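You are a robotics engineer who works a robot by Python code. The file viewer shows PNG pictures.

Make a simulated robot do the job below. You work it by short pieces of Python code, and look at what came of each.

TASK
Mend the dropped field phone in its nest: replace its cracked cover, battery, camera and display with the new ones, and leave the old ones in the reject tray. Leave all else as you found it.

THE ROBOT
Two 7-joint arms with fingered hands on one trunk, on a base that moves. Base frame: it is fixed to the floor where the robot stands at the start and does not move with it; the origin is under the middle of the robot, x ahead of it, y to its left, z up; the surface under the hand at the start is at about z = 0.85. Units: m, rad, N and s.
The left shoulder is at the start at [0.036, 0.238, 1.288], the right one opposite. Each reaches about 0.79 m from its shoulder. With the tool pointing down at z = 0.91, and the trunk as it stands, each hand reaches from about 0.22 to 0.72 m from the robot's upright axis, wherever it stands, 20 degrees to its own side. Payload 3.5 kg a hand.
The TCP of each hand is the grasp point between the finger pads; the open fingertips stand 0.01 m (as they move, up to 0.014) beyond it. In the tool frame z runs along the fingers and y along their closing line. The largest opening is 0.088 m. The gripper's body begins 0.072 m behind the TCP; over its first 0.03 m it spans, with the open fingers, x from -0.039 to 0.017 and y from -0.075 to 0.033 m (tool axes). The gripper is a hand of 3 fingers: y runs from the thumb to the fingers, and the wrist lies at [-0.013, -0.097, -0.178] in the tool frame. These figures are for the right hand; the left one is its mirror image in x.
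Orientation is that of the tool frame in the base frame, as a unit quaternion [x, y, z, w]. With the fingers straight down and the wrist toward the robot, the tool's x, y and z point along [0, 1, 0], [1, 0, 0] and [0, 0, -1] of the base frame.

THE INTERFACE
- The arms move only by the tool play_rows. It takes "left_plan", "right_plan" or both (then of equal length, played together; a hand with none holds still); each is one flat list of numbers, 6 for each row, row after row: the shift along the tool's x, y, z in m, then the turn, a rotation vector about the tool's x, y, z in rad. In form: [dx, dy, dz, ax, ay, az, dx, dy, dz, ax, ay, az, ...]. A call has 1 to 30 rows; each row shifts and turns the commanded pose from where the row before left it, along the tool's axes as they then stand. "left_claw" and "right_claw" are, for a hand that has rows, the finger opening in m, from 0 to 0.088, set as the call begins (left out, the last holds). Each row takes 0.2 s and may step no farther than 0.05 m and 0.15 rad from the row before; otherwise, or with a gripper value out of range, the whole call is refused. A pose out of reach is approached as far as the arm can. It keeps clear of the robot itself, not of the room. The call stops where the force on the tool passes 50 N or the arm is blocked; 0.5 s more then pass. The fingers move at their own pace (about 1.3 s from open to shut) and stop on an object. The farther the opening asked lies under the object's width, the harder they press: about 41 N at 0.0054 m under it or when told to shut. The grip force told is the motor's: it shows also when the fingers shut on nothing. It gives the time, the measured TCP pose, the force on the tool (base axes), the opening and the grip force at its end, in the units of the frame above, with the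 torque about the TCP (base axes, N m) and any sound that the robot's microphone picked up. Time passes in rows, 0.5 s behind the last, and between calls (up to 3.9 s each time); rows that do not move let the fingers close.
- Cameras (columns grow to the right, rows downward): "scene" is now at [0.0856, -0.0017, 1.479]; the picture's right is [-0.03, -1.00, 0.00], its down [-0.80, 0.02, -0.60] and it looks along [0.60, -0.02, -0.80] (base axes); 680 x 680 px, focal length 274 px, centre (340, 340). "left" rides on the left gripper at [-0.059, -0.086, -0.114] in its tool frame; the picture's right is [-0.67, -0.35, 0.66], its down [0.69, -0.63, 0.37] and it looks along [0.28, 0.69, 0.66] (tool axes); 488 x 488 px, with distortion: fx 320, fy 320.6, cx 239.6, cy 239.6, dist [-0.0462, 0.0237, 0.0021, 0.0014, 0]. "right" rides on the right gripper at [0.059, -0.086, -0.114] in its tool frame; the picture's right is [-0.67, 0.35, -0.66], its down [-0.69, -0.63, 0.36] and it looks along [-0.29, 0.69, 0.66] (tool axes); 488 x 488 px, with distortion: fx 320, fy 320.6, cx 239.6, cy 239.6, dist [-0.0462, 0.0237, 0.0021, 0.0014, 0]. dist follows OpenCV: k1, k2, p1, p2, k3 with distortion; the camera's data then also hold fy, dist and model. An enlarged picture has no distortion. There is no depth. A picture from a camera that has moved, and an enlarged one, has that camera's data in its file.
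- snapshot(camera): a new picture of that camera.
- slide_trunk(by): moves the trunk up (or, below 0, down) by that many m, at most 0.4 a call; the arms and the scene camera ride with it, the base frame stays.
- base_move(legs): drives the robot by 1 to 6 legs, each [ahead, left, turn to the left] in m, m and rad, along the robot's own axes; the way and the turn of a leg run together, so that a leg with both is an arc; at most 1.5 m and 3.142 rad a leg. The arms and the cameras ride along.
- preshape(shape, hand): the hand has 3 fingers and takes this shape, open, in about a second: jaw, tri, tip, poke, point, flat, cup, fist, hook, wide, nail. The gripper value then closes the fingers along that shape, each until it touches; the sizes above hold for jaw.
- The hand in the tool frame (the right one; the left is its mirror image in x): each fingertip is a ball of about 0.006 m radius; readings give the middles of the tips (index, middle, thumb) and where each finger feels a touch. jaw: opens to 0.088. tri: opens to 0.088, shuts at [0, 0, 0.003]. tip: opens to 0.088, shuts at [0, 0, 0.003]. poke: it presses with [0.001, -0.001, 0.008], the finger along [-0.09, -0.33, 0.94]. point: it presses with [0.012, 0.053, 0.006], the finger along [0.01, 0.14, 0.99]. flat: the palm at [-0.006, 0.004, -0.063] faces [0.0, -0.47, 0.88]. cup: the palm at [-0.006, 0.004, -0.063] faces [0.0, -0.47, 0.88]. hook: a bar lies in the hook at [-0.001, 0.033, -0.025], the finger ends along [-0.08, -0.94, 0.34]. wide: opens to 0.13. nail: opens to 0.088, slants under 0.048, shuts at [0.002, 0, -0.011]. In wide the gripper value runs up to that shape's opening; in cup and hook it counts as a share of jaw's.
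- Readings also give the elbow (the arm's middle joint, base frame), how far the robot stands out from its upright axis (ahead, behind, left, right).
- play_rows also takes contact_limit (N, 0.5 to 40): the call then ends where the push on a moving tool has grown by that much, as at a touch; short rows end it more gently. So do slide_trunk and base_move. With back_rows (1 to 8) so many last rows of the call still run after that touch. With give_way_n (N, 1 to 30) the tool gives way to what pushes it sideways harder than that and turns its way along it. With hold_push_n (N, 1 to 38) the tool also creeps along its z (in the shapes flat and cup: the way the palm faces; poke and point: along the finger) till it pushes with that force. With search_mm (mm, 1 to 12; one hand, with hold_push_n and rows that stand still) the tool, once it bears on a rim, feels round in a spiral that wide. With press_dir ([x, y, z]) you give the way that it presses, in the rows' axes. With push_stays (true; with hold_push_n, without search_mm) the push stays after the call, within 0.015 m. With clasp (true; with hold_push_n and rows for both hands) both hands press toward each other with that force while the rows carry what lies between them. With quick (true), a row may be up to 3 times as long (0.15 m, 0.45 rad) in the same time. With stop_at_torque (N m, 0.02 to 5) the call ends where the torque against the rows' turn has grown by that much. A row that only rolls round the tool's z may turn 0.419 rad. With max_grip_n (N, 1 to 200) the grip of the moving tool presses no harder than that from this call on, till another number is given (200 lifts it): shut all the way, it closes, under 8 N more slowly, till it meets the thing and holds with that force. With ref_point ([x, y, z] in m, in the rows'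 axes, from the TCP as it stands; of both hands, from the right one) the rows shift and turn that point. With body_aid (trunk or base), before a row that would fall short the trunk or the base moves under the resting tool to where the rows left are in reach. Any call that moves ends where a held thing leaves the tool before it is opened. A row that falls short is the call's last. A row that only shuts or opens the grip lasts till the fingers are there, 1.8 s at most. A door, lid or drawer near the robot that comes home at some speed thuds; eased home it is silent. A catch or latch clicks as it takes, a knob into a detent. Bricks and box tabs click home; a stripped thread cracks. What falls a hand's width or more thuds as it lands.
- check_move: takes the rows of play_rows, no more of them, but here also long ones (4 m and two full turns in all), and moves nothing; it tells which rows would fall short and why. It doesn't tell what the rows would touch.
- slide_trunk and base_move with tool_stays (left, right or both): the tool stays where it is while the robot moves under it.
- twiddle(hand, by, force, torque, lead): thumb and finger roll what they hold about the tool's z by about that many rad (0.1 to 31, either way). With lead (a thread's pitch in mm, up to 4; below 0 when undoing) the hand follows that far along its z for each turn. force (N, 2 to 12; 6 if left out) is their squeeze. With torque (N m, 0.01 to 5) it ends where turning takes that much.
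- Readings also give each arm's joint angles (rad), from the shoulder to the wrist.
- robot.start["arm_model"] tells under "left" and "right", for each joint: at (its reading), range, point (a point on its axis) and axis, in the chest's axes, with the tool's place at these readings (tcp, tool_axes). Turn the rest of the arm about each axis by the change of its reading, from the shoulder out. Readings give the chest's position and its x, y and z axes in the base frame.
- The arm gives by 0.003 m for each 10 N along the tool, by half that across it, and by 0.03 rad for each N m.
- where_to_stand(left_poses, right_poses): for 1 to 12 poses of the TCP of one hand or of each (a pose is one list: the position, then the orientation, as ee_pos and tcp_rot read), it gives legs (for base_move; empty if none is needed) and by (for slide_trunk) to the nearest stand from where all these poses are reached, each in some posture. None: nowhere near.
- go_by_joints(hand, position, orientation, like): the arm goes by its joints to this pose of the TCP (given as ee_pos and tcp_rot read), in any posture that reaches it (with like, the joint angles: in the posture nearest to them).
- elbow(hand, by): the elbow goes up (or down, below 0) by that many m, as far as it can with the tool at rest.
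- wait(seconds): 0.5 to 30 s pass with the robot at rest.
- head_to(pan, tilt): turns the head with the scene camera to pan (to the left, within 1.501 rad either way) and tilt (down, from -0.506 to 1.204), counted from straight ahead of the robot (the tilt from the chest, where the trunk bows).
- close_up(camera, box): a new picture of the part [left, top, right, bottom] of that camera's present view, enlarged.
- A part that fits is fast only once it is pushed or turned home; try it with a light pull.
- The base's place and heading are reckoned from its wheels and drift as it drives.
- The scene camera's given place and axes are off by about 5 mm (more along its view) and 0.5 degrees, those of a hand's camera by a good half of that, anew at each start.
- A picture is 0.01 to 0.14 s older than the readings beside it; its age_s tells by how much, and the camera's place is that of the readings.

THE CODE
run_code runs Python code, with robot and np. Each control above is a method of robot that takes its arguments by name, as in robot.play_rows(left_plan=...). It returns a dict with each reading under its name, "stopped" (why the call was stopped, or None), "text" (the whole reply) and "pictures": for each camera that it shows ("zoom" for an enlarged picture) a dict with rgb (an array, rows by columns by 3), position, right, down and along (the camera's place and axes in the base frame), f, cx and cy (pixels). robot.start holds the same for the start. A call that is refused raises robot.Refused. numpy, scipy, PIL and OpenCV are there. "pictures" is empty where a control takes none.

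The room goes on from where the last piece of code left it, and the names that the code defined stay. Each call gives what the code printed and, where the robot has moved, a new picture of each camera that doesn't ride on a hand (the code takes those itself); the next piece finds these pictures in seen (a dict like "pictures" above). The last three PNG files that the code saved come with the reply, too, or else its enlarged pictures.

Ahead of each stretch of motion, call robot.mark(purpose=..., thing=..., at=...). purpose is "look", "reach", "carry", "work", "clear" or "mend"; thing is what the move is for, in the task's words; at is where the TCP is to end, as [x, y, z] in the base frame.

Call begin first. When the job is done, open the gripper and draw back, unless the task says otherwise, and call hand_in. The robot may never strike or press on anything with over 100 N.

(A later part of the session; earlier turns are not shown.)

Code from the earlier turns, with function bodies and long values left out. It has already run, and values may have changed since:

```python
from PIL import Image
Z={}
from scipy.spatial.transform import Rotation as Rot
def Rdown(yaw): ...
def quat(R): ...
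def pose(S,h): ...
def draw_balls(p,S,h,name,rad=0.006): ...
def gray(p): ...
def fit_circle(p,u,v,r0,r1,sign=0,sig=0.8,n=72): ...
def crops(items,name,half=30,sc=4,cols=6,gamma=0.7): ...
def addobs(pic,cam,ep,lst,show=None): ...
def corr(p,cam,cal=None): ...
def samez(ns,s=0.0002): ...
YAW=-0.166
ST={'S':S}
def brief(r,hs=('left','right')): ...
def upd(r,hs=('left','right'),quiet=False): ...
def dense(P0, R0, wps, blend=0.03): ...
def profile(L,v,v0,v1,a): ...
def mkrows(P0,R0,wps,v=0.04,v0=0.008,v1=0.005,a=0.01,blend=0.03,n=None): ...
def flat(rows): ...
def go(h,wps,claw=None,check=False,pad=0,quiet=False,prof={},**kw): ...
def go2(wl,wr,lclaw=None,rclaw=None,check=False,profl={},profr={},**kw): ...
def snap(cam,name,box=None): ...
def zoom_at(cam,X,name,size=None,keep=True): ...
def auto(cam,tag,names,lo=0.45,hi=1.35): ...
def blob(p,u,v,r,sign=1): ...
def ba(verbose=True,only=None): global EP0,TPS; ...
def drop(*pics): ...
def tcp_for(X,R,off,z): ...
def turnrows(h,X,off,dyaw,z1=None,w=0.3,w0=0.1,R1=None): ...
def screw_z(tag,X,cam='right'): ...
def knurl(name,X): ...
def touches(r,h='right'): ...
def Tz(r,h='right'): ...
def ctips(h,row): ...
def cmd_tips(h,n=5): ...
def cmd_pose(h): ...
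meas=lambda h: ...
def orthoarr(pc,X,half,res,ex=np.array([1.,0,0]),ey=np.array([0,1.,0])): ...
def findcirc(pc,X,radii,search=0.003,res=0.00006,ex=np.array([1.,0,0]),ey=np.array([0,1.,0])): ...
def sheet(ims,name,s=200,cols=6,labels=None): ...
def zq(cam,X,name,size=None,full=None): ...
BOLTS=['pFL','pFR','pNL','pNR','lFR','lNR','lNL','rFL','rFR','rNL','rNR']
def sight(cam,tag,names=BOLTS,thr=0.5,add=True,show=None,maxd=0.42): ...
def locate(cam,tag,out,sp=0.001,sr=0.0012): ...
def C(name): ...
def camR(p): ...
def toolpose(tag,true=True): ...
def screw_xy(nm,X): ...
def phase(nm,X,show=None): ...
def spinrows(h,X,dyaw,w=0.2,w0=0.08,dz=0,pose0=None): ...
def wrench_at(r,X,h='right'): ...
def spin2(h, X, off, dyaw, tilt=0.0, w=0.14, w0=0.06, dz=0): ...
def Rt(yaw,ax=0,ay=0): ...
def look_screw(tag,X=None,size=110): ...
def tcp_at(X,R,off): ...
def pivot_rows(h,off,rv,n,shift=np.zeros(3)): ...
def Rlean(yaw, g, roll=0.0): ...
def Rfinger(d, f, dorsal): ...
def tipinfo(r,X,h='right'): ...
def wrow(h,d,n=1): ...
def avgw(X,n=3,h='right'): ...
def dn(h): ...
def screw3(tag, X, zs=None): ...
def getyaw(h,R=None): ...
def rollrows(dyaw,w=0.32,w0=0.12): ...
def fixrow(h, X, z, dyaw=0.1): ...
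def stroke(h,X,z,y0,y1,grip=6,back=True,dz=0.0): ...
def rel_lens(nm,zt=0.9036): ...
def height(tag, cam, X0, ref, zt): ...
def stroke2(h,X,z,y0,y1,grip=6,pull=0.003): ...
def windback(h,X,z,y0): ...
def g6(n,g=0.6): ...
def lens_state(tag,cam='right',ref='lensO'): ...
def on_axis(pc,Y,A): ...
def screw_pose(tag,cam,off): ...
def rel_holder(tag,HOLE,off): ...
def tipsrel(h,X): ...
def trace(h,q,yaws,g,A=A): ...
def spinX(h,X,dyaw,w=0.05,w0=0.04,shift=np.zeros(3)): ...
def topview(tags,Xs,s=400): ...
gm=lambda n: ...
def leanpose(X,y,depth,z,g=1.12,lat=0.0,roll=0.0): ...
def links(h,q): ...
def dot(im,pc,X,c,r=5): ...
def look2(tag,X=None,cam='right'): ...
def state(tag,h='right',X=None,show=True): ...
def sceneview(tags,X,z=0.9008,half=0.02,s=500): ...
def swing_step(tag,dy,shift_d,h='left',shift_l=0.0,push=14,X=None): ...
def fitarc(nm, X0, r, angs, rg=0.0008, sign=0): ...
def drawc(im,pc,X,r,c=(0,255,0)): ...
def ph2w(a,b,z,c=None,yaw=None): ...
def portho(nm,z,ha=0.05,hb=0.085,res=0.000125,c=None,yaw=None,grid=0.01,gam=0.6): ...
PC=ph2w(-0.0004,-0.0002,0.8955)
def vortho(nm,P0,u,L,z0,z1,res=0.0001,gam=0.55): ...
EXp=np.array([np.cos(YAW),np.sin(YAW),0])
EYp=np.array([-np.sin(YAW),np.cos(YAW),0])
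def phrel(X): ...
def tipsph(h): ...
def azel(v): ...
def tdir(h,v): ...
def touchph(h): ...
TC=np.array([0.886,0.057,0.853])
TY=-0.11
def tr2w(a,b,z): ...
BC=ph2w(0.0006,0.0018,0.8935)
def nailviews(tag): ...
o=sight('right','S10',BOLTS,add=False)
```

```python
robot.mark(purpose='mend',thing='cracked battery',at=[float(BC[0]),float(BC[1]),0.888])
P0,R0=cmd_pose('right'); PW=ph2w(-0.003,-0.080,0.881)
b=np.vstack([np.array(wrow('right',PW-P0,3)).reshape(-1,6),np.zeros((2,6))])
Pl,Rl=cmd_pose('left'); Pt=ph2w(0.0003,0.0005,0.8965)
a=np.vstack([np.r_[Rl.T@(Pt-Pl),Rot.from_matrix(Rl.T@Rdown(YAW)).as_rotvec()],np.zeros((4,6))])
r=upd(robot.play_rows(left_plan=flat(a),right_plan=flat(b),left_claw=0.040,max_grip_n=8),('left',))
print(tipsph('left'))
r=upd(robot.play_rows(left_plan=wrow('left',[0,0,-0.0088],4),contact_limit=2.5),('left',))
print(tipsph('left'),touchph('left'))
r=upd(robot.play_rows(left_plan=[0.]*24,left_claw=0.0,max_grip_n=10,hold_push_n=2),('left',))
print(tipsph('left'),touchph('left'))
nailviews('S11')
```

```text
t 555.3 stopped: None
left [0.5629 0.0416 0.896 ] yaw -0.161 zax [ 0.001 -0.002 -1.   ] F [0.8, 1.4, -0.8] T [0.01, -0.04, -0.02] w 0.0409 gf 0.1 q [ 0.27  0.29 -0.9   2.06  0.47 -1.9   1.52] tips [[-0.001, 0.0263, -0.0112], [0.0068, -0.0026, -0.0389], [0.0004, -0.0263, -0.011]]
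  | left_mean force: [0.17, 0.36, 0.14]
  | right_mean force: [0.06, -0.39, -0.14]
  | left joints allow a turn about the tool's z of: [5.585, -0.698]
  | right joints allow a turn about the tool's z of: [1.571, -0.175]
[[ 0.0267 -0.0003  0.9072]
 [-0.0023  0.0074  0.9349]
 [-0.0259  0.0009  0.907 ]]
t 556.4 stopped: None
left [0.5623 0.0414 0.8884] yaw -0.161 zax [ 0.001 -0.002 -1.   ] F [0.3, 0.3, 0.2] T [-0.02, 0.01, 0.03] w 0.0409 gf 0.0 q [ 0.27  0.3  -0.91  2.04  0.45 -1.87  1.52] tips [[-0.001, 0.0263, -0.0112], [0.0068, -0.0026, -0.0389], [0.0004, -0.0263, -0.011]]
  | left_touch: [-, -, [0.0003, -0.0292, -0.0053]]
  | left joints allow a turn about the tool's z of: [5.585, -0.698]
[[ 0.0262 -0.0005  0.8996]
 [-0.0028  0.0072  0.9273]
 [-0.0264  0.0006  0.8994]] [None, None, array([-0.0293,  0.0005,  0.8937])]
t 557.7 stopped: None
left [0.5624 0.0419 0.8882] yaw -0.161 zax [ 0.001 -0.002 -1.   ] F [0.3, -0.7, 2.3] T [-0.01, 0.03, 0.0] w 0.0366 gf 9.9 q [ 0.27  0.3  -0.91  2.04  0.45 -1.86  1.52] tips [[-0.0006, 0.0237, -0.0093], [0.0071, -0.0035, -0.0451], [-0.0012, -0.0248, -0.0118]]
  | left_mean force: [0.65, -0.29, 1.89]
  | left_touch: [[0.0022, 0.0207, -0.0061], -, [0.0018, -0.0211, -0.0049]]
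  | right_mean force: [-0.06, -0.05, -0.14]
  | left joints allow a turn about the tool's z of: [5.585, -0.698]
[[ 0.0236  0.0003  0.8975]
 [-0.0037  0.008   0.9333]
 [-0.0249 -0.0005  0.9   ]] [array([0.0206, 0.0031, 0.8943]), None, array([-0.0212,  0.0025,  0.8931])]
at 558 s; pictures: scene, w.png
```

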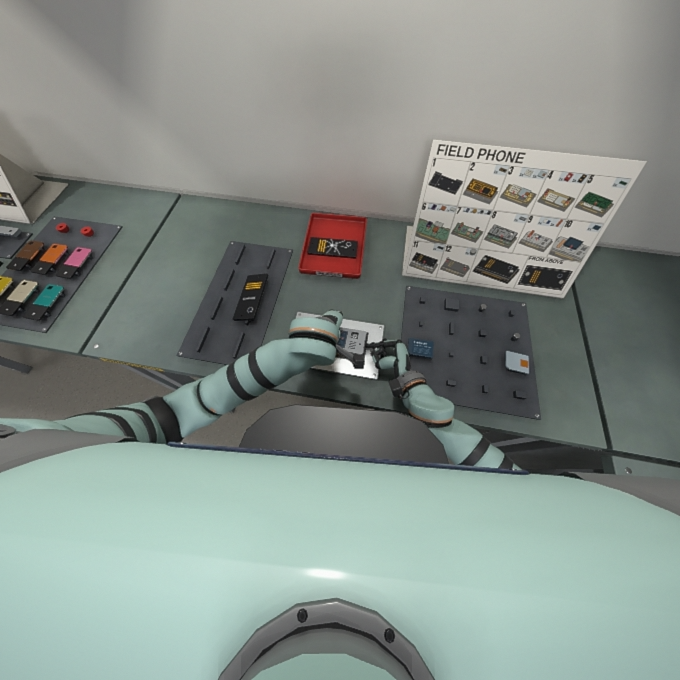

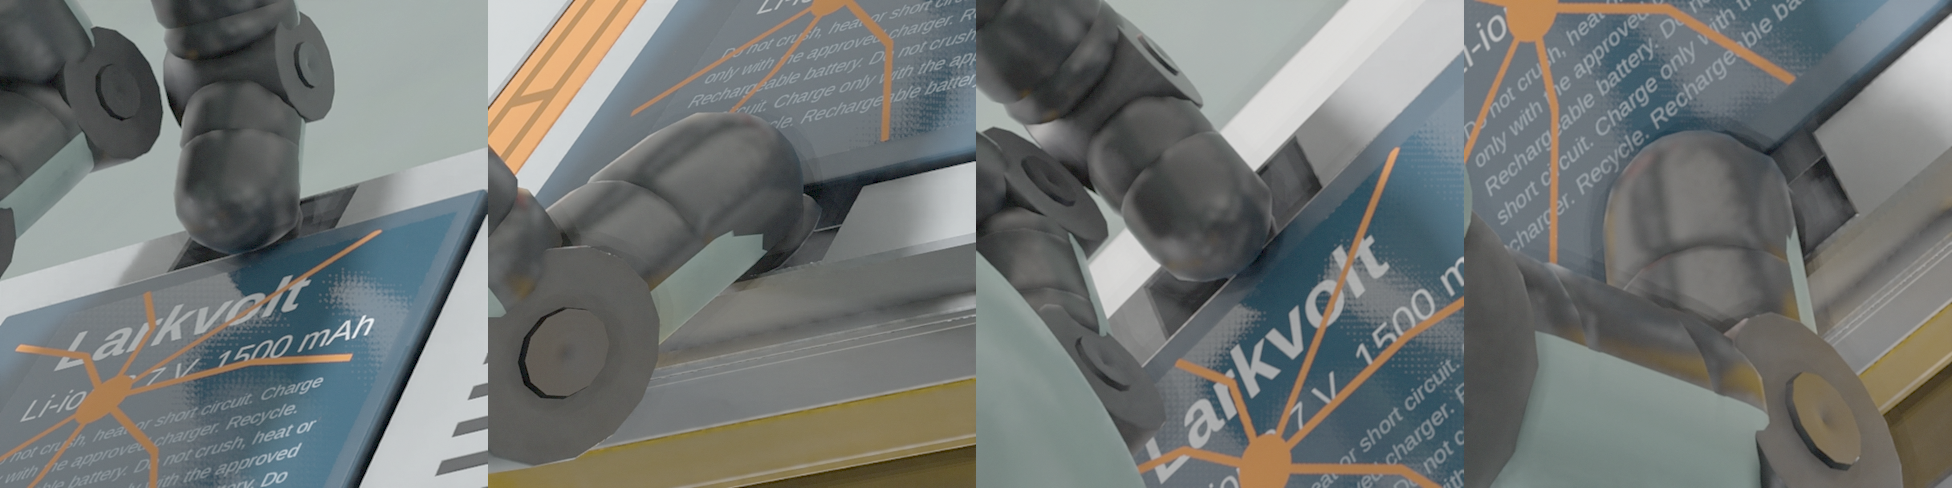

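```python
robot.mark(purpose='carry',thing='cracked battery',at=[float(BC[0]),float(BC[1]),0.905])
r=upd(robot.play_rows(left_plan=wrow('left',[0,0,0.006],3)+wrow('left',[0,0,0.010],2)),('left',))
print(tipsph('left'),touchph('left'))
zq('right',ph2w(0,0.002,0.90),'S12a',size=200); zq('left',ph2w(0,-0.01,0.905),'S12b',size=220)
sheet([gm('S12a'),gm('S12b')],'w.png',s=700)
```

```text
t 559.2 stopped: None
left [0.5632 0.0428 0.9046] yaw -0.161 zax [ 0.001 -0.002 -1.   ] F [0.7, 0.0, -0.5] T [-0.02, 0.02, 0.0] w 0.0365 gf 9.8 q [ 0.27  0.28 -0.87  2.08  0.49 -1.93  1.51] tips [[-0.0006, 0.0237, -0.0093], [0.0074, -0.0024, -0.049], [-0.0012, -0.0248, -0.0118]]
  | left_touch: [[0.0032, 0.0207, -0.0044], -, [0.0014, -0.0212, -0.0051]]
  | left joints allow a turn about the tool's z of: [5.585, -0.698]
[[ 0.0242  0.0014  0.9139]
 [-0.002   0.0093  0.9536]
 [-0.0243  0.0005  0.9164]] [array([0.0212, 0.0051, 0.909 ]), None, array([-0.0207,  0.0032,  0.9097])]
at 559 s; pictures: scene, w.png
```

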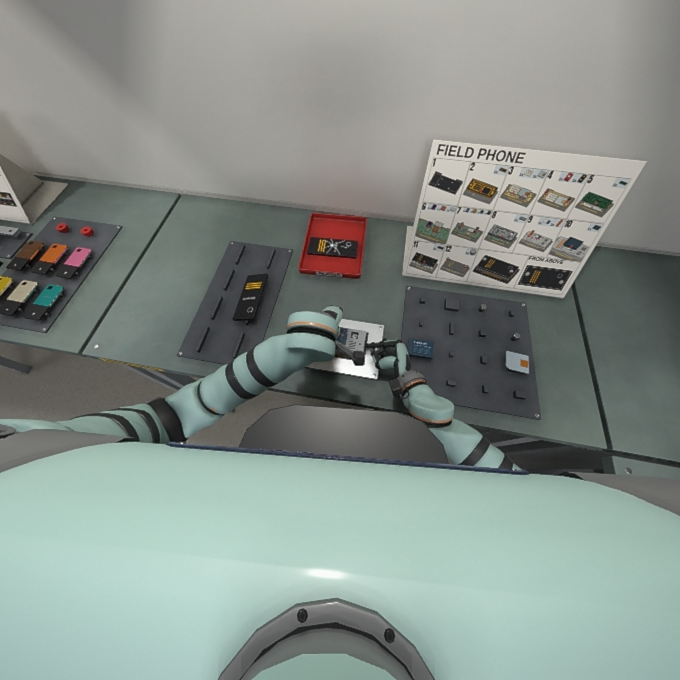

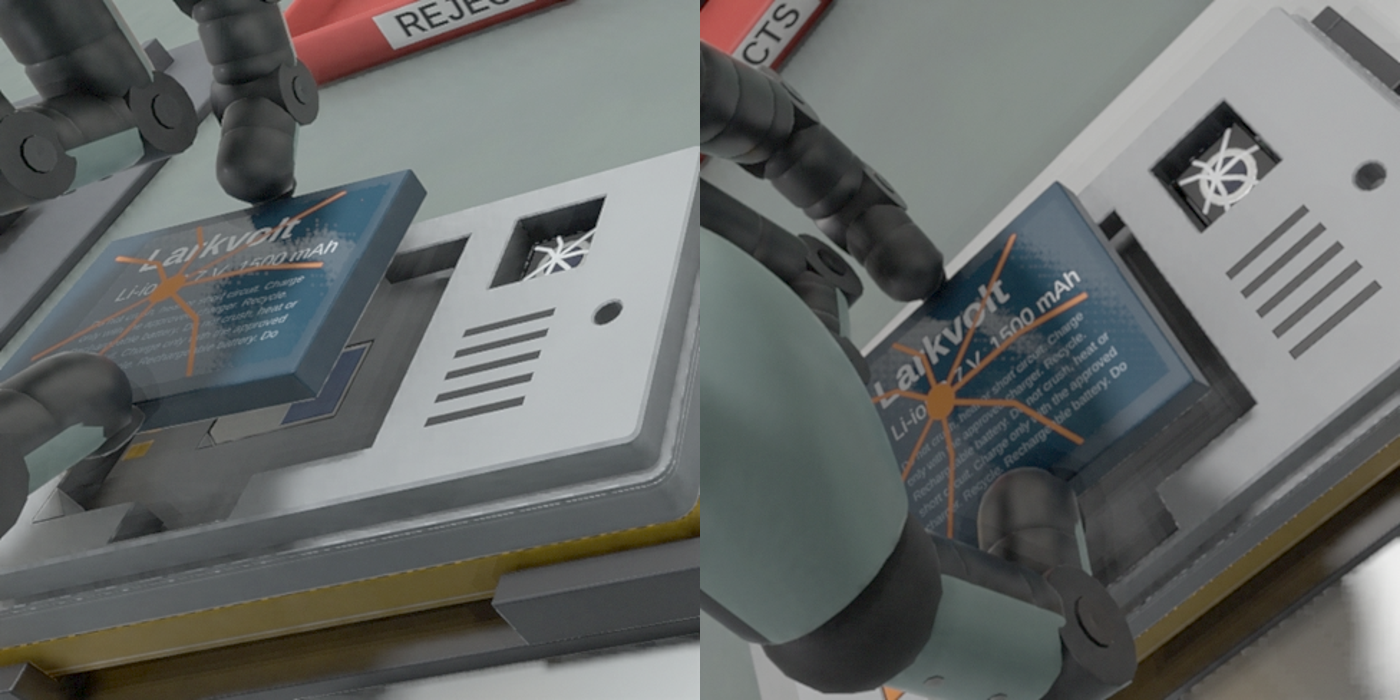

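```python
RB=Rt(TY,0.2,0); PB=tr2w(-0.0595,0.030,0.8585)-RB@np.array([0,0.021,-0.002])
robot.mark(purpose='carry',thing='cracked battery',at=[float(x) for x in PB])
P0,R0=cmd_pose('left')
wps=[(P0+[0.01,0,0.012],R0),(np.array([0.72,0.08,0.915]),Rt(-0.13,0.1,0)),(PB+[-0.002,0,0.025],RB),(PB,RB)]
go('left',wps,check=True,prof=dict(blend=0.015))
r=go('left',wps,prof=dict(blend=0.015))
r=upd(robot.play_rows(left_plan=wrow('left',[0,0,-0.005],3),contact_limit=2),('left',))
zq('left',PB,'T1',size=260)
o=sight('scene','T2',BOLTS,add=False); locate('scene','T2',o); zq('scene',PC,'T2p',size=84); zq('scene',ph2w(0,0.004,0.893),'T2b',size=42)
sheet([gm('T1'),gm('T2p')],'w.png',s=680)
```

```text
11 every row is in reach
left fingertips at the last pose, as now bent (base frame): [[0.835, 0.091, 0.866], [0.818, 0.101, 0.909], [0.787, 0.097, 0.876]]
t 561.0 stopped: stopped in row 7 (left hand): the held thing left the tool; the commanded pose is now the measured one
left [0.6961 0.0716 0.914 ] yaw -0.138 zax [-0.094  0.011 -0.996] F [0.5, 0.5, 0.1] T [0.02, 0.0, -0.04] w 0.0159 gf 0.1 q [ 0.55  0.29 -0.63  1.69  0.75 -1.78  1.28] tips [[-0.0032, 0.0121, -0.0099], [0.0084, -0.0036, -0.0403], [-0.0016, -0.0159, -0.0107]]
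  | left joints allow a turn about the tool's z of: [2.443, -0.873]
  | stopped in row 7 (left hand): the held thing left the tool; the commanded pose is now the measured one
t 562.5 stopped: None
left [0.6963 0.0707 0.9061] yaw -0.138 zax [-0.096  0.009 -0.995] F [0.0, 0.2, -0.1] T [0.02, 0.0, 0.0] w 0.0 gf 10.2 q [ 0.55  0.29 -0.64  1.67  0.73 -1.75  1.28] tips [[-0.0033, 0.0013, -0.0111], [0.0077, -0.0025, -0.0432], [-0.0014, -0.006, -0.0116]]
  | left joints allow a turn about the tool's z of: [2.443, -1.047]
T2 used ['pFR', 'pNL', 'lNR', 'rFL', 'rFR', 'rNR'] cam shift mm [-0.08 -0.07 -0.18] rot [0.2 0.2 0.1] res 0.5
at 563 s; pictures: scene, w.png
```

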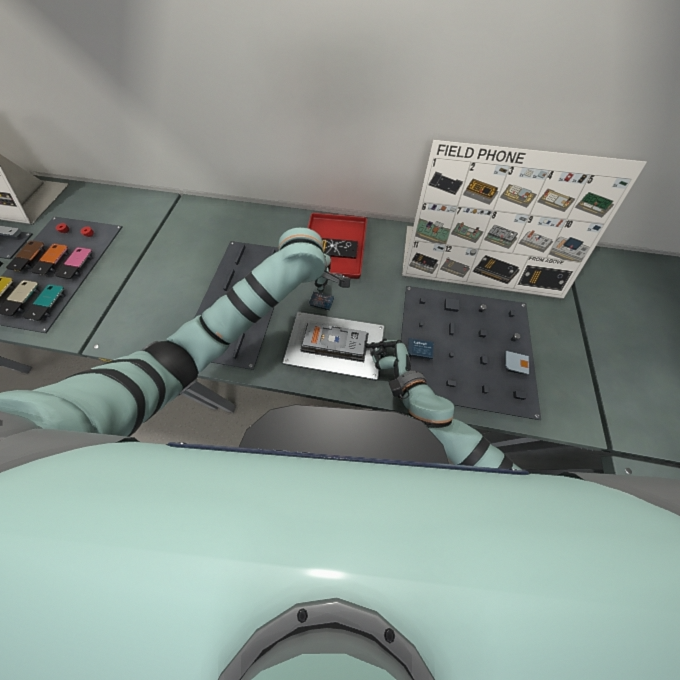

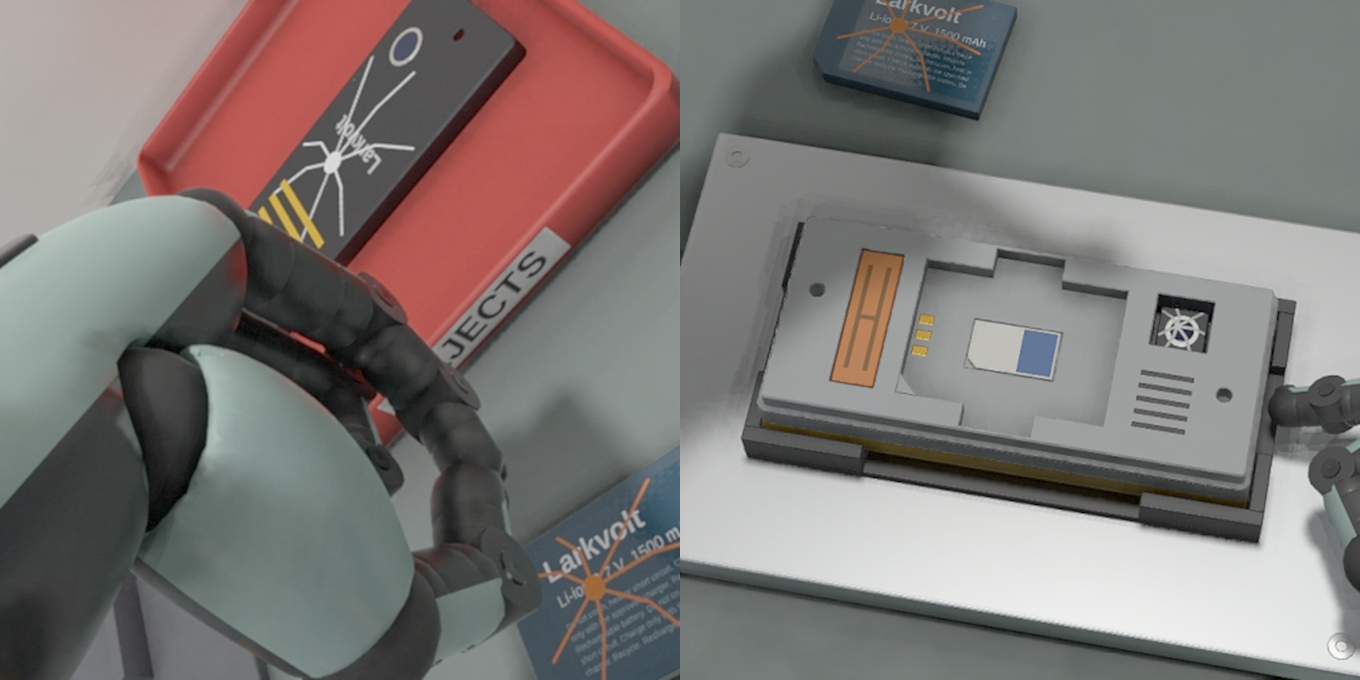

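```python
OB=np.array([0.675,0.075,0.855])
zq('scene',OB,'T3',size=50); zq('left',OB,'T3l',size=200)
Image.fromarray(np.hstack([portho('T3',0.855,0.04,0.045,0.000125,OB,YAW),portho('T3l',0.855,0.04,0.045,0.000125,OB,YAW)])).save('w.png')
Image.fromarray(portho('T2b',0.8937,0.032,0.04,0.00007,grid=0.005)).save('w2.png')
```

```text
at 563 s; pictures: w.png, w2.png
```

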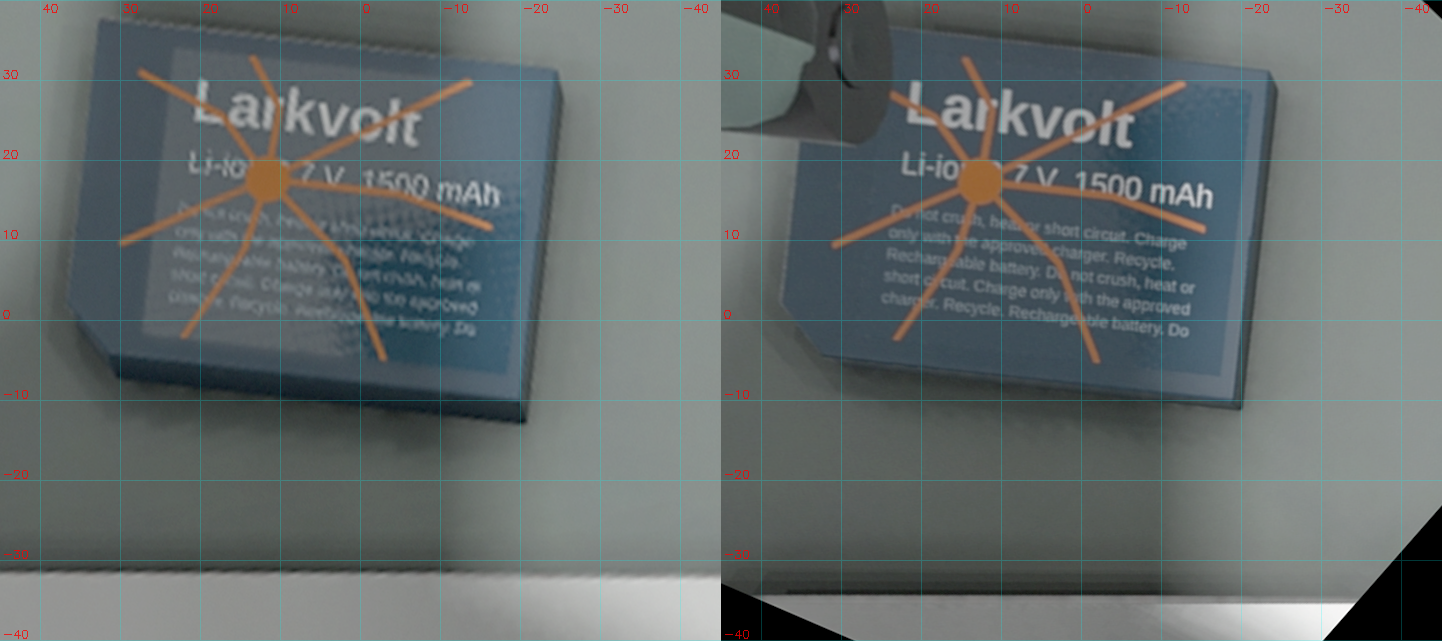

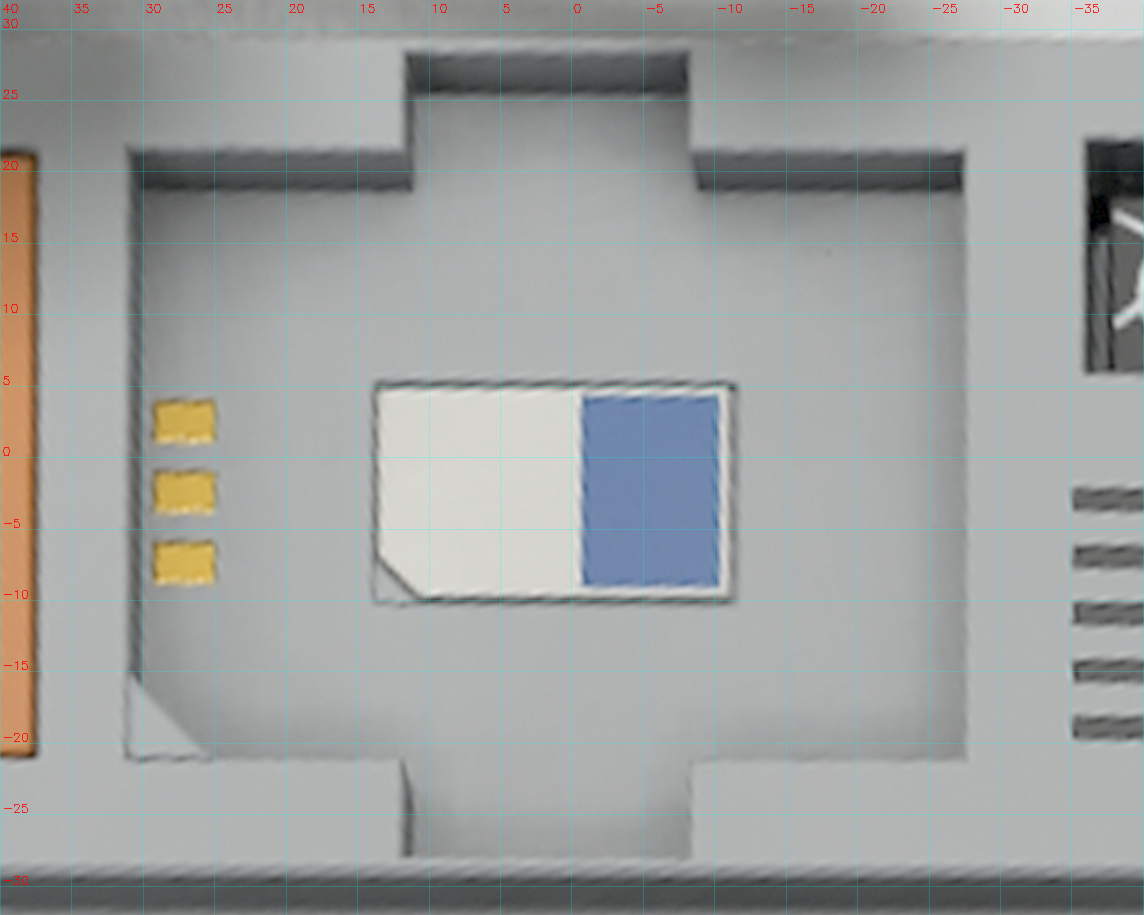

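```python
YB=YAW-0.110; OBc=ph2w(0.0139,0.0062,0.855,OB,YAW); PB0=ph2w(0.001,-0.002,0.8505,OBc,YB)
robot.mark(purpose='mend',thing='cracked battery',at=[float(x) for x in PB0-[0,0,0.004]])
r=go('left',[(PB0+[0,0,0.02],Rdown(YB)),(PB0,Rdown(YB))],claw=0.044,prof=dict(v=0.015,v1=0.003,blend=0.01))
r=upd(robot.play_rows(left_plan=wrow('left',[0,0,-0.006],3),contact_limit=2.5),('left',))
def tips_in(h,c,yaw):
    P,R=meas(h); M=Rot.from_euler('z',-yaw).as_matrix(); f=lambda t:(M@(P+R@np.array(t)-[c[0],c[1],0])).round(4)
    print('tips',[f(t).tolist() for t in ST['S'][h+'_fingertips']],'touch',[None if t is None else f(t).tolist() for t in ST['S'].get(h+'_touch',[])])
tips_in('left',OBc,YB)
zq('left',OBc,'T4',size=200); zq('right',OBc,'T4r',size=110); sheet([gm('T4'),gm('T4r')],'w.png',s=600)
```

```text
t 564.2 stopped: None
left [0.6902 0.0781 0.8494] yaw -0.277 zax [-0.005  0.004 -1.   ] F [0.0, -0.4, 0.0] T [-0.01, -0.01, 0.0] w 0.0442 gf 0.1 q [ 0.47  0.37 -0.76  1.62  0.56 -1.37  1.1 ] tips [[0.0, 0.0285, -0.0114], [0.0083, -0.0035, -0.04], [0.0004, -0.0281, -0.0126]]
  | left joints allow a turn about the tool's z of: [2.269, -1.047]
t 565.2 stopped: stopped in row 3 (left hand): the force on the tool changed by as much as was asked; the commanded pose now lies on the row's line, as far along as the tool got
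left [0.6911 0.0773 0.8484] yaw -0.277 zax [-0.008  0.004 -1.   ] F [0.6, 0.7, 0.3] T [-0.01, 0.02, 0.01] w 0.0442 gf 0.1 q [ 0.48  0.37 -0.76  1.61  0.56 -1.36  1.1 ] tips [[0.0, 0.0285, -0.0114], [0.0083, -0.0035, -0.04], [0.0004, -0.0281, -0.0126]]
  | left_touch: [-, -, [0.0009, -0.0507, -0.013]]
  | left joints allow a turn about the tool's z of: [2.269, -1.047]
  | stopped in row 3 (left hand): the force on the tool changed by as much as was asked; the commanded pose now lies on the row's line, as far along as the tool got
tips [[0.0303, -0.0011, 0.8595], [-0.0014, 0.0071, 0.8884], [-0.0263, -0.0007, 0.8612]] touch [None, None, [-0.0489, -0.0002, 0.8618]]
at 565 s; pictures: scene, w.png
```

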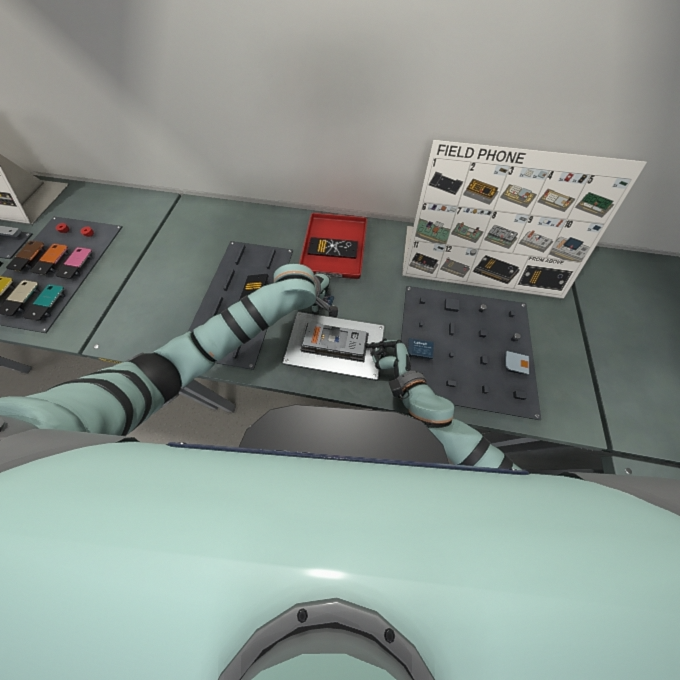

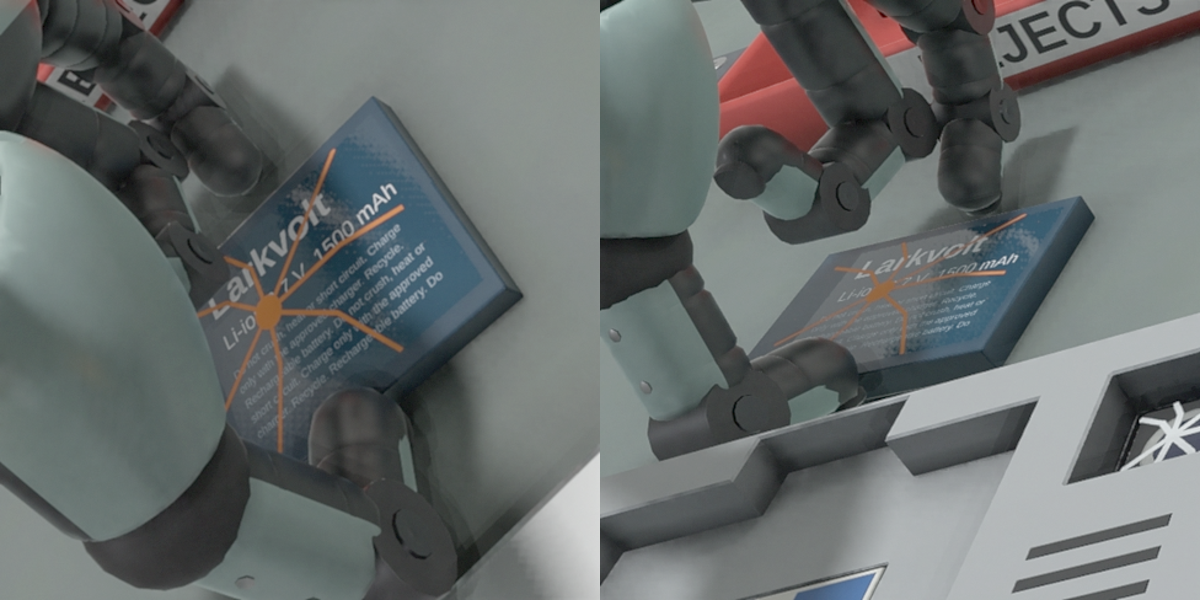

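```python
ea=np.array([np.cos(YB),np.sin(YB),0])
r=upd(robot.play_rows(left_plan=wrow('left',0.004*ea+[0,0,-0.001],2)+wrow('left',0.001*ea+[0,0,-0.002],1)+[0.]*18,hold_push_n=3,left_claw=0.044),('left',))
tips_in('left',OBc,YB)
r=upd(robot.play_rows(left_plan=[0.]*24,left_claw=0.0,max_grip_n=22,hold_push_n=3),('left',))
tips_in('left',OBc,YB)
zq('left',OBc,'T5',size=200); zq('right',OBc,'T5r',size=110); sheet([gm('T5'),gm('T5r')],'w.png',s=600)
```

```text
t 566.9 stopped: None
left [0.6946 0.0768 0.8456] yaw -0.274 zax [-0.004 -0.001 -1.   ] F [-0.9, 0.3, 3.7] T [-0.04, -0.07, -0.02] w 0.0428 gf 0.1 q [ 0.48  0.36 -0.76  1.58  0.55 -1.34  1.09] tips [[-0.0015, 0.0263, -0.0113], [0.0083, -0.0035, -0.04], [-0.0014, -0.0279, -0.0112]]
  | left_mean force: [-1.43, 0.9, 3.37]
  | left_touch: [[-0.0028, 0.0245, -0.0039], -, [-0.0003, -0.0232, -0.0085]]
  | right_mean force: [-0.35, -0.04, -0.08]
  | left joints allow a turn about the tool's z of: [2.094, -1.047]
tips [[0.0316, -0.002, 0.8568], [0.0019, 0.0078, 0.8856], [-0.0226, -0.0021, 0.8569]] touch [[0.0298, -0.0034, 0.8494], None, [-0.0179, -0.0009, 0.8542]]
t 568.2 stopped: None
left [0.6948 0.0766 0.8463] yaw -0.274 zax [-0.003 -0.002 -1.   ] F [0.5, 0.7, 1.1] T [-0.01, -0.01, 0.01] w 0.037 gf 21.7 q [ 0.48  0.37 -0.76  1.59  0.55 -1.33  1.09] tips [[-0.0009, 0.0248, -0.0108], [0.0067, -0.0031, -0.0464], [-0.0014, -0.0239, -0.0114]]
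  | left_mean force: [0.74, 0.3, 2.81]
  | left_touch: [[0.0013, 0.0208, -0.0085], -, [-0.0003, -0.0197, -0.0074]]
  | right_mean force: [-0.05, 0.09, -0.2]
  | left joints allow a turn about the tool's z of: [2.094, -1.047]
tips [[0.0303, -0.0016, 0.857], [0.0025, 0.0061, 0.8927], [-0.0184, -0.0022, 0.8578]] touch [[0.0263, 0.0006, 0.8547], None, [-0.0142, -0.0011, 0.8537]]
at 568 s; pictures: scene, w.png
```

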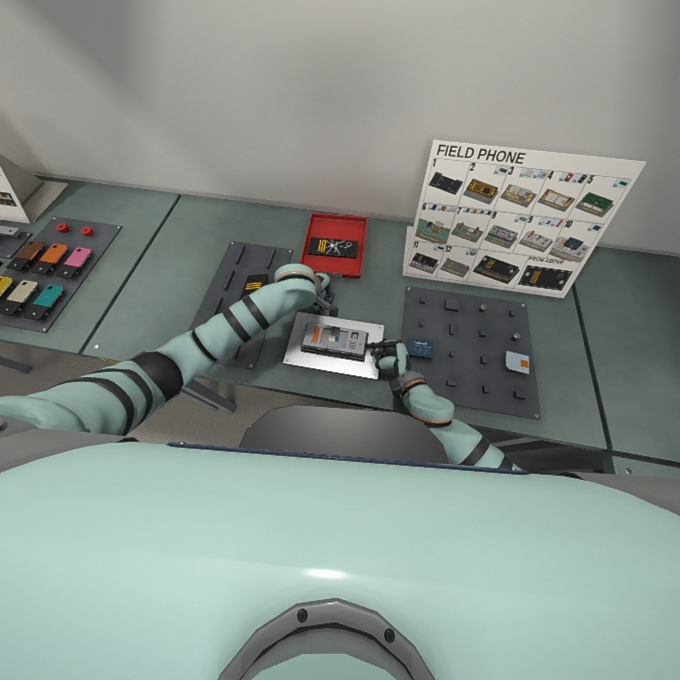

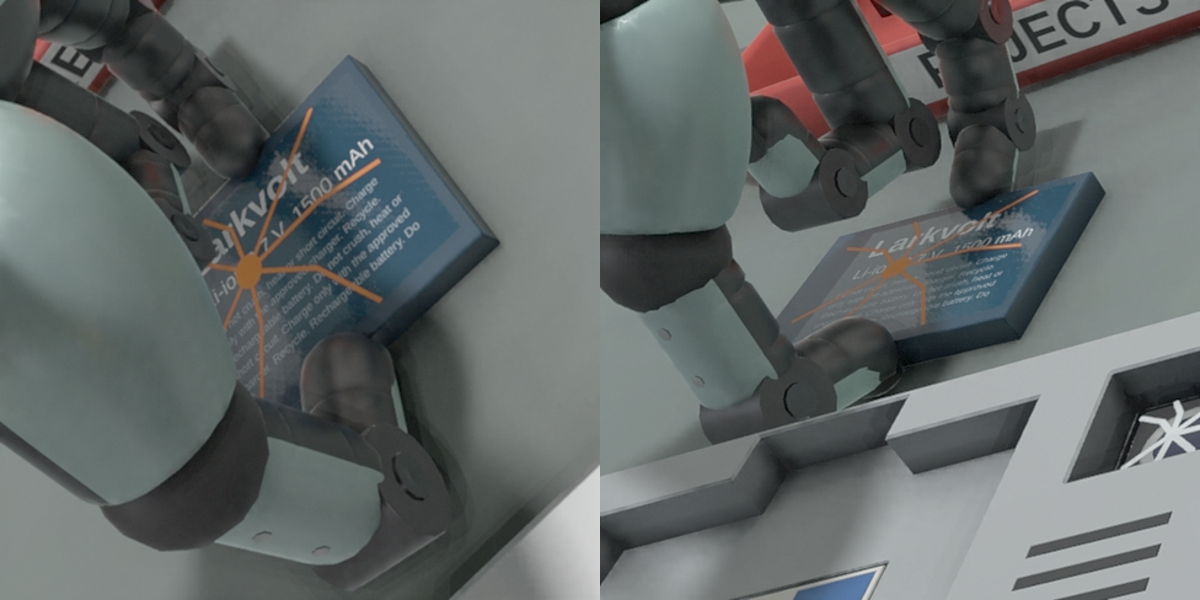

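```python
r=upd(robot.play_rows(left_plan=wrow('left',[0,0,0.011],2)),('left',))
tips_in('left',OBc,YB)
zq('left',OBc+[0,0,0.01],'T6',size=200); zq('right',OBc,'T6r',size=110)
r=upd(robot.wait(seconds=0.7),('left',)); tips_in('left',OBc,YB)
zq('right',OBc,'T7r',size=110); sheet([gm('T6'),gm('T6r'),gm('T7r')],'w.png',s=600)
```

```text
t 569.2 stopped: None
left [0.6946 0.0772 0.8555] yaw -0.274 zax [-0.003  0.    -1.   ] F [0.5, 0.5, -0.9] T [0.02, 0.01, -0.01] w 0.0357 gf 22.3 q [ 0.48  0.37 -0.75  1.62  0.57 -1.37  1.09] tips [[-0.0012, 0.0236, -0.0113], [0.007, -0.0012, -0.0485], [-0.0014, -0.0239, -0.0114]]
  | left_touch: [[0.0008, 0.0216, -0.0077], -, [-0.0015, -0.0197, -0.0073]]
  | left joints allow a turn about the tool's z of: [2.269, -1.047]
tips [[0.0288, -0.0014, 0.8667], [0.004, 0.0068, 0.904], [-0.0187, -0.0017, 0.867]] touch [[0.0267, 0.0006, 0.8631], None, [-0.0146, -0.0018, 0.8629]]
t 569.9 stopped: None
left [0.6945 0.077  0.8556] yaw -0.274 zax [-0.003 -0.002 -1.   ] F [0.8, -0.2, -0.4] T [-0.02, 0.03, -0.01] w 0.0357 gf 22.1 q [ 0.48  0.37 -0.75  1.62  0.57 -1.37  1.09] tips [[-0.0012, 0.0236, -0.0113], [0.007, -0.0012, -0.0485], [-0.0014, -0.0239, -0.0114]]
  | left_mean force: [0.25, -0.03, -0.27]
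  | left_touch: [[0.0006, 0.0222, -0.0077], -, [-0.001, -0.0202, -0.0084]]
  | right_mean force: [-0.08, 0.28, 0.03]
tips [[0.0287, -0.0016, 0.8668], [0.004, 0.0067, 0.9041], [-0.0188, -0.0019, 0.8671]] touch [[0.0273, 0.0002, 0.8632], None, [-0.0151, -0.0015, 0.8641]]
at 570 s; pictures: scene, w.png
```

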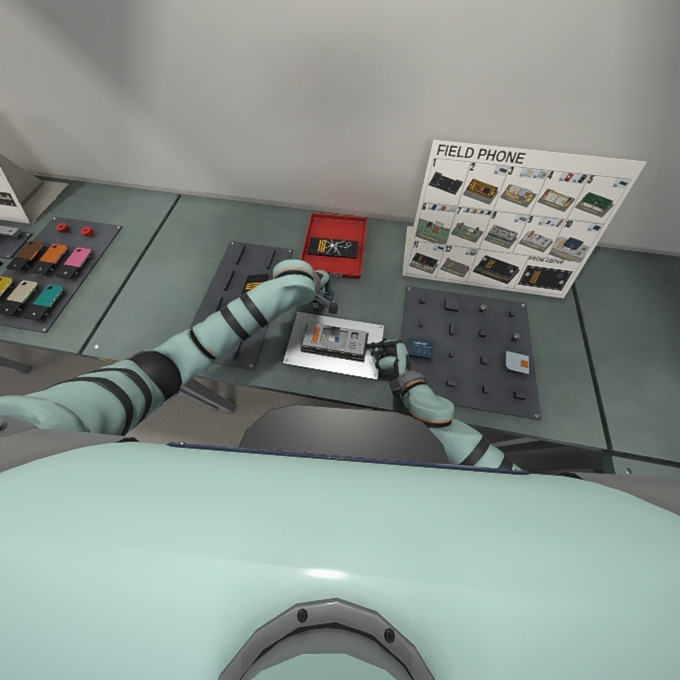

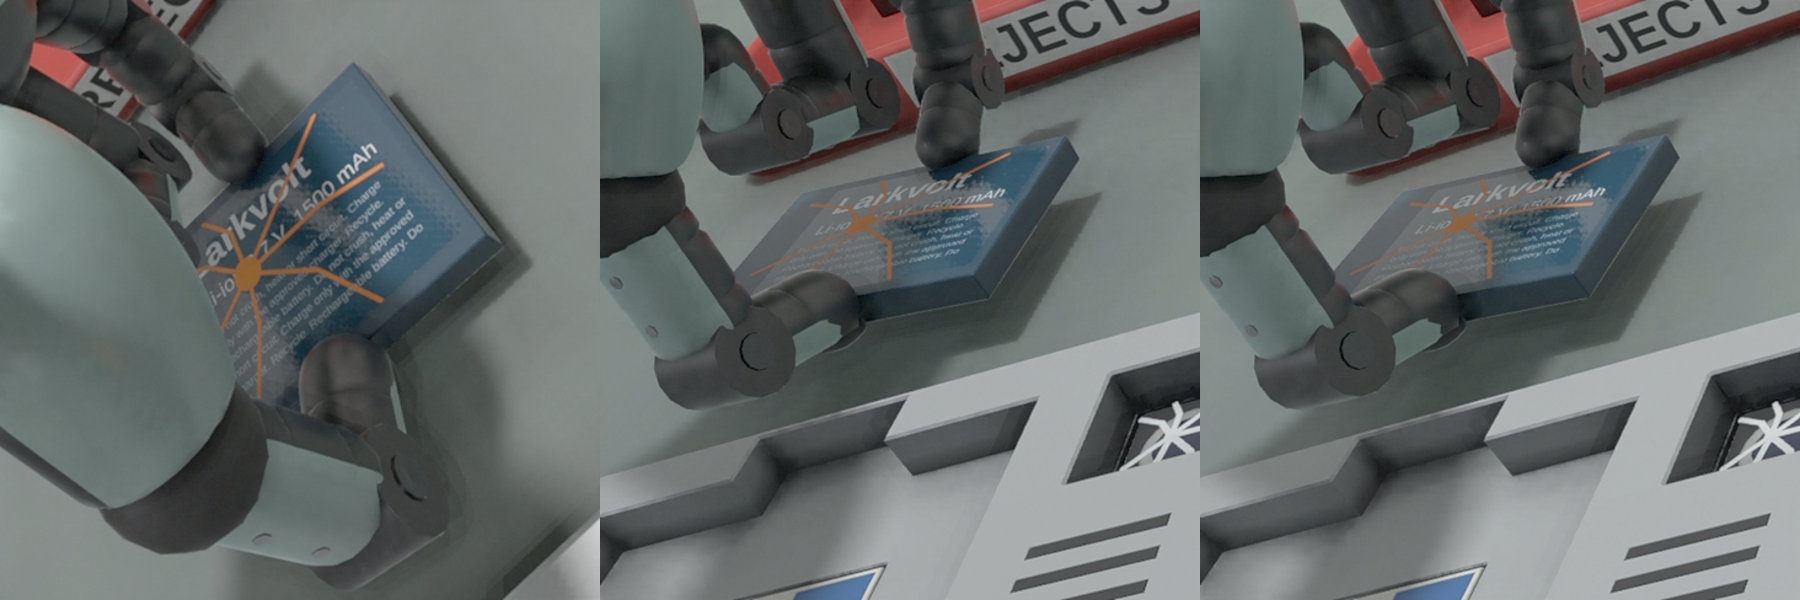

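```python
RB=Rt(TY,0.2,0); PB=tr2w(-0.0595,0.030,0.8590)-RB@np.array([0,0.021,-0.0035])
robot.mark(purpose='carry',thing='cracked battery',at=[float(x) for x in PB])
P0,R0=cmd_pose('left')
wps=[(P0+[0.01,0,0.02],R0),(np.array([0.77,0.09,0.879]),Rt(-0.15,0.12,0)),(PB+[-0.002,0,0.016],RB),(PB,RB)]
r=go('left',wps,prof=dict(v=0.025,v0=0.006,v1=0.003,a=0.006,blend=0.012))
if not r['stopped']: r=upd(robot.play_rows(left_plan=wrow('left',[0,0,-0.005],3),contact_limit=2),('left',))
tips_in('left',TC,TY)
zq('left',PB,'T8',size=260); zq('right',PB,'T8r',size=100); sheet([gm('T8'),gm('T8r')],'w.png',s=600)
```

```text
t 572.2 stopped: None
left [0.811  0.0957 0.8602] yaw -0.112 zax [-0.196  0.022 -0.98 ] F [-0.7, -0.7, 0.7] T [0.04, -0.07, 0.04] w 0.0352 gf 22.0 q [ 0.87  0.22 -0.62  0.89  0.8  -1.3   0.91] tips [[-0.0014, 0.0257, -0.0094], [0.007, -0.0012, -0.0485], [-0.0021, -0.023, -0.0123]]
  | left_touch: [[0.0021, 0.0217, -0.0045], -, [-0.0017, -0.0184, -0.01]]
  | left joints allow a turn about the tool's z of: [0.698, -0.698]
t 573.1 stopped: stopped in row 2 (left hand): the force on the tool changed by as much as was asked; the commanded pose now lies on the row's line, as far along as the tool got
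left [0.811  0.0957 0.8602] yaw -0.114 zax [-0.192  0.021 -0.981] F [0.3, 0.5, 1.1] T [-0.01, -0.07, -0.01] w 0.0352 gf 21.7 q [ 0.87  0.22 -0.62  0.89  0.79 -1.3   0.91] tips [[-0.0013, 0.0245, -0.0101], [0.007, -0.0012, -0.0485], [-0.0021, -0.023, -0.0123]]
  | left_touch: [[0.0023, 0.023, -0.0049], -, [-0.0016, -0.019, -0.011]]
  | left joints allow a turn about the tool's z of: [0.698, -0.698]
  | stopped in row 2 (left hand): the force on the tool changed by as much as was asked; the commanded pose now lies on the row's line, as far along as the tool got
tips [[-0.0528, 0.0288, 0.8654], [-0.0706, 0.0373, 0.908], [-0.099, 0.0282, 0.8767]] touch [[-0.0553, 0.0324, 0.8606], None, [-0.0953, 0.0287, 0.8747]]
at 573 s; pictures: scene, w.png
```

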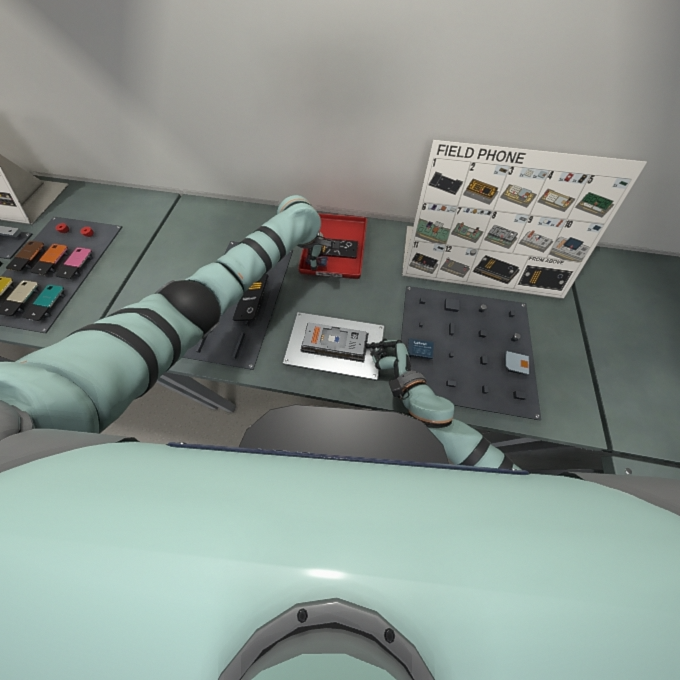

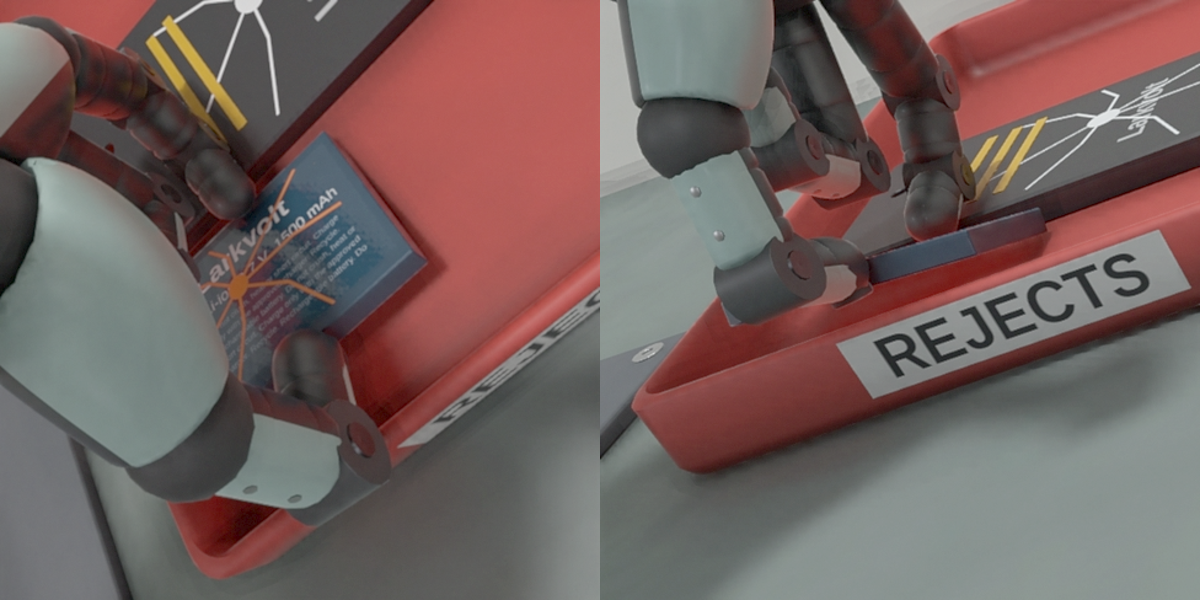

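```python
P0,R0=cmd_pose('left')
rows=pivot_rows('left',np.array([0,0.022,-0.003]),-0.14*R0[:,0],2)
r=upd(robot.play_rows(left_plan=flat(rows)),('left',),True)
robot.mark(purpose='clear',thing='cracked battery',at=[0.80,0.09,0.90])
P0,R0=cmd_pose('left'); PM=ph2w(0.0003,0.0,0.925)
rows=np.vstack([np.zeros((1,6)),mkrows(P0,R0,[(P0+[-0.003,0,0.04],R0),(np.array([0.68,0.06,0.93]),Rdown(-0.15)),(PM,Rdown(YAW))],v0=0.004,blend=0.02)])
r=upd(robot.play_rows(left_plan=flat(rows),left_claw=0.043),('left',))
zq('scene',tr2w(-0.04,-0.01,0.86),'T9',size=80); sheet([gm('T9')],'w.png',s=600)
Image.fromarray(np.hstack([Z['poster1']['rgb'],Z['poster2']['rgb']])).save('w2.png')
```

```text
t 577.8 stopped: None
left [0.5608 0.0407 0.9244] yaw -0.167 zax [ 0.001 -0.004 -1.   ] F [-0.6, 0.3, -0.3] T [0.0, 0.01, 0.0] w 0.0435 gf 0.0 q [ 0.24  0.22 -0.82  2.13  0.5  -2.02  1.46] tips [[-0.0009, 0.0267, -0.0111], [0.0069, -0.0035, -0.0399], [0.0001, -0.0284, -0.0119]]
  | left joints allow a turn about the tool's z of: [5.585, -0.524]
at 578 s; pictures: scene, w.png, w2.png
```

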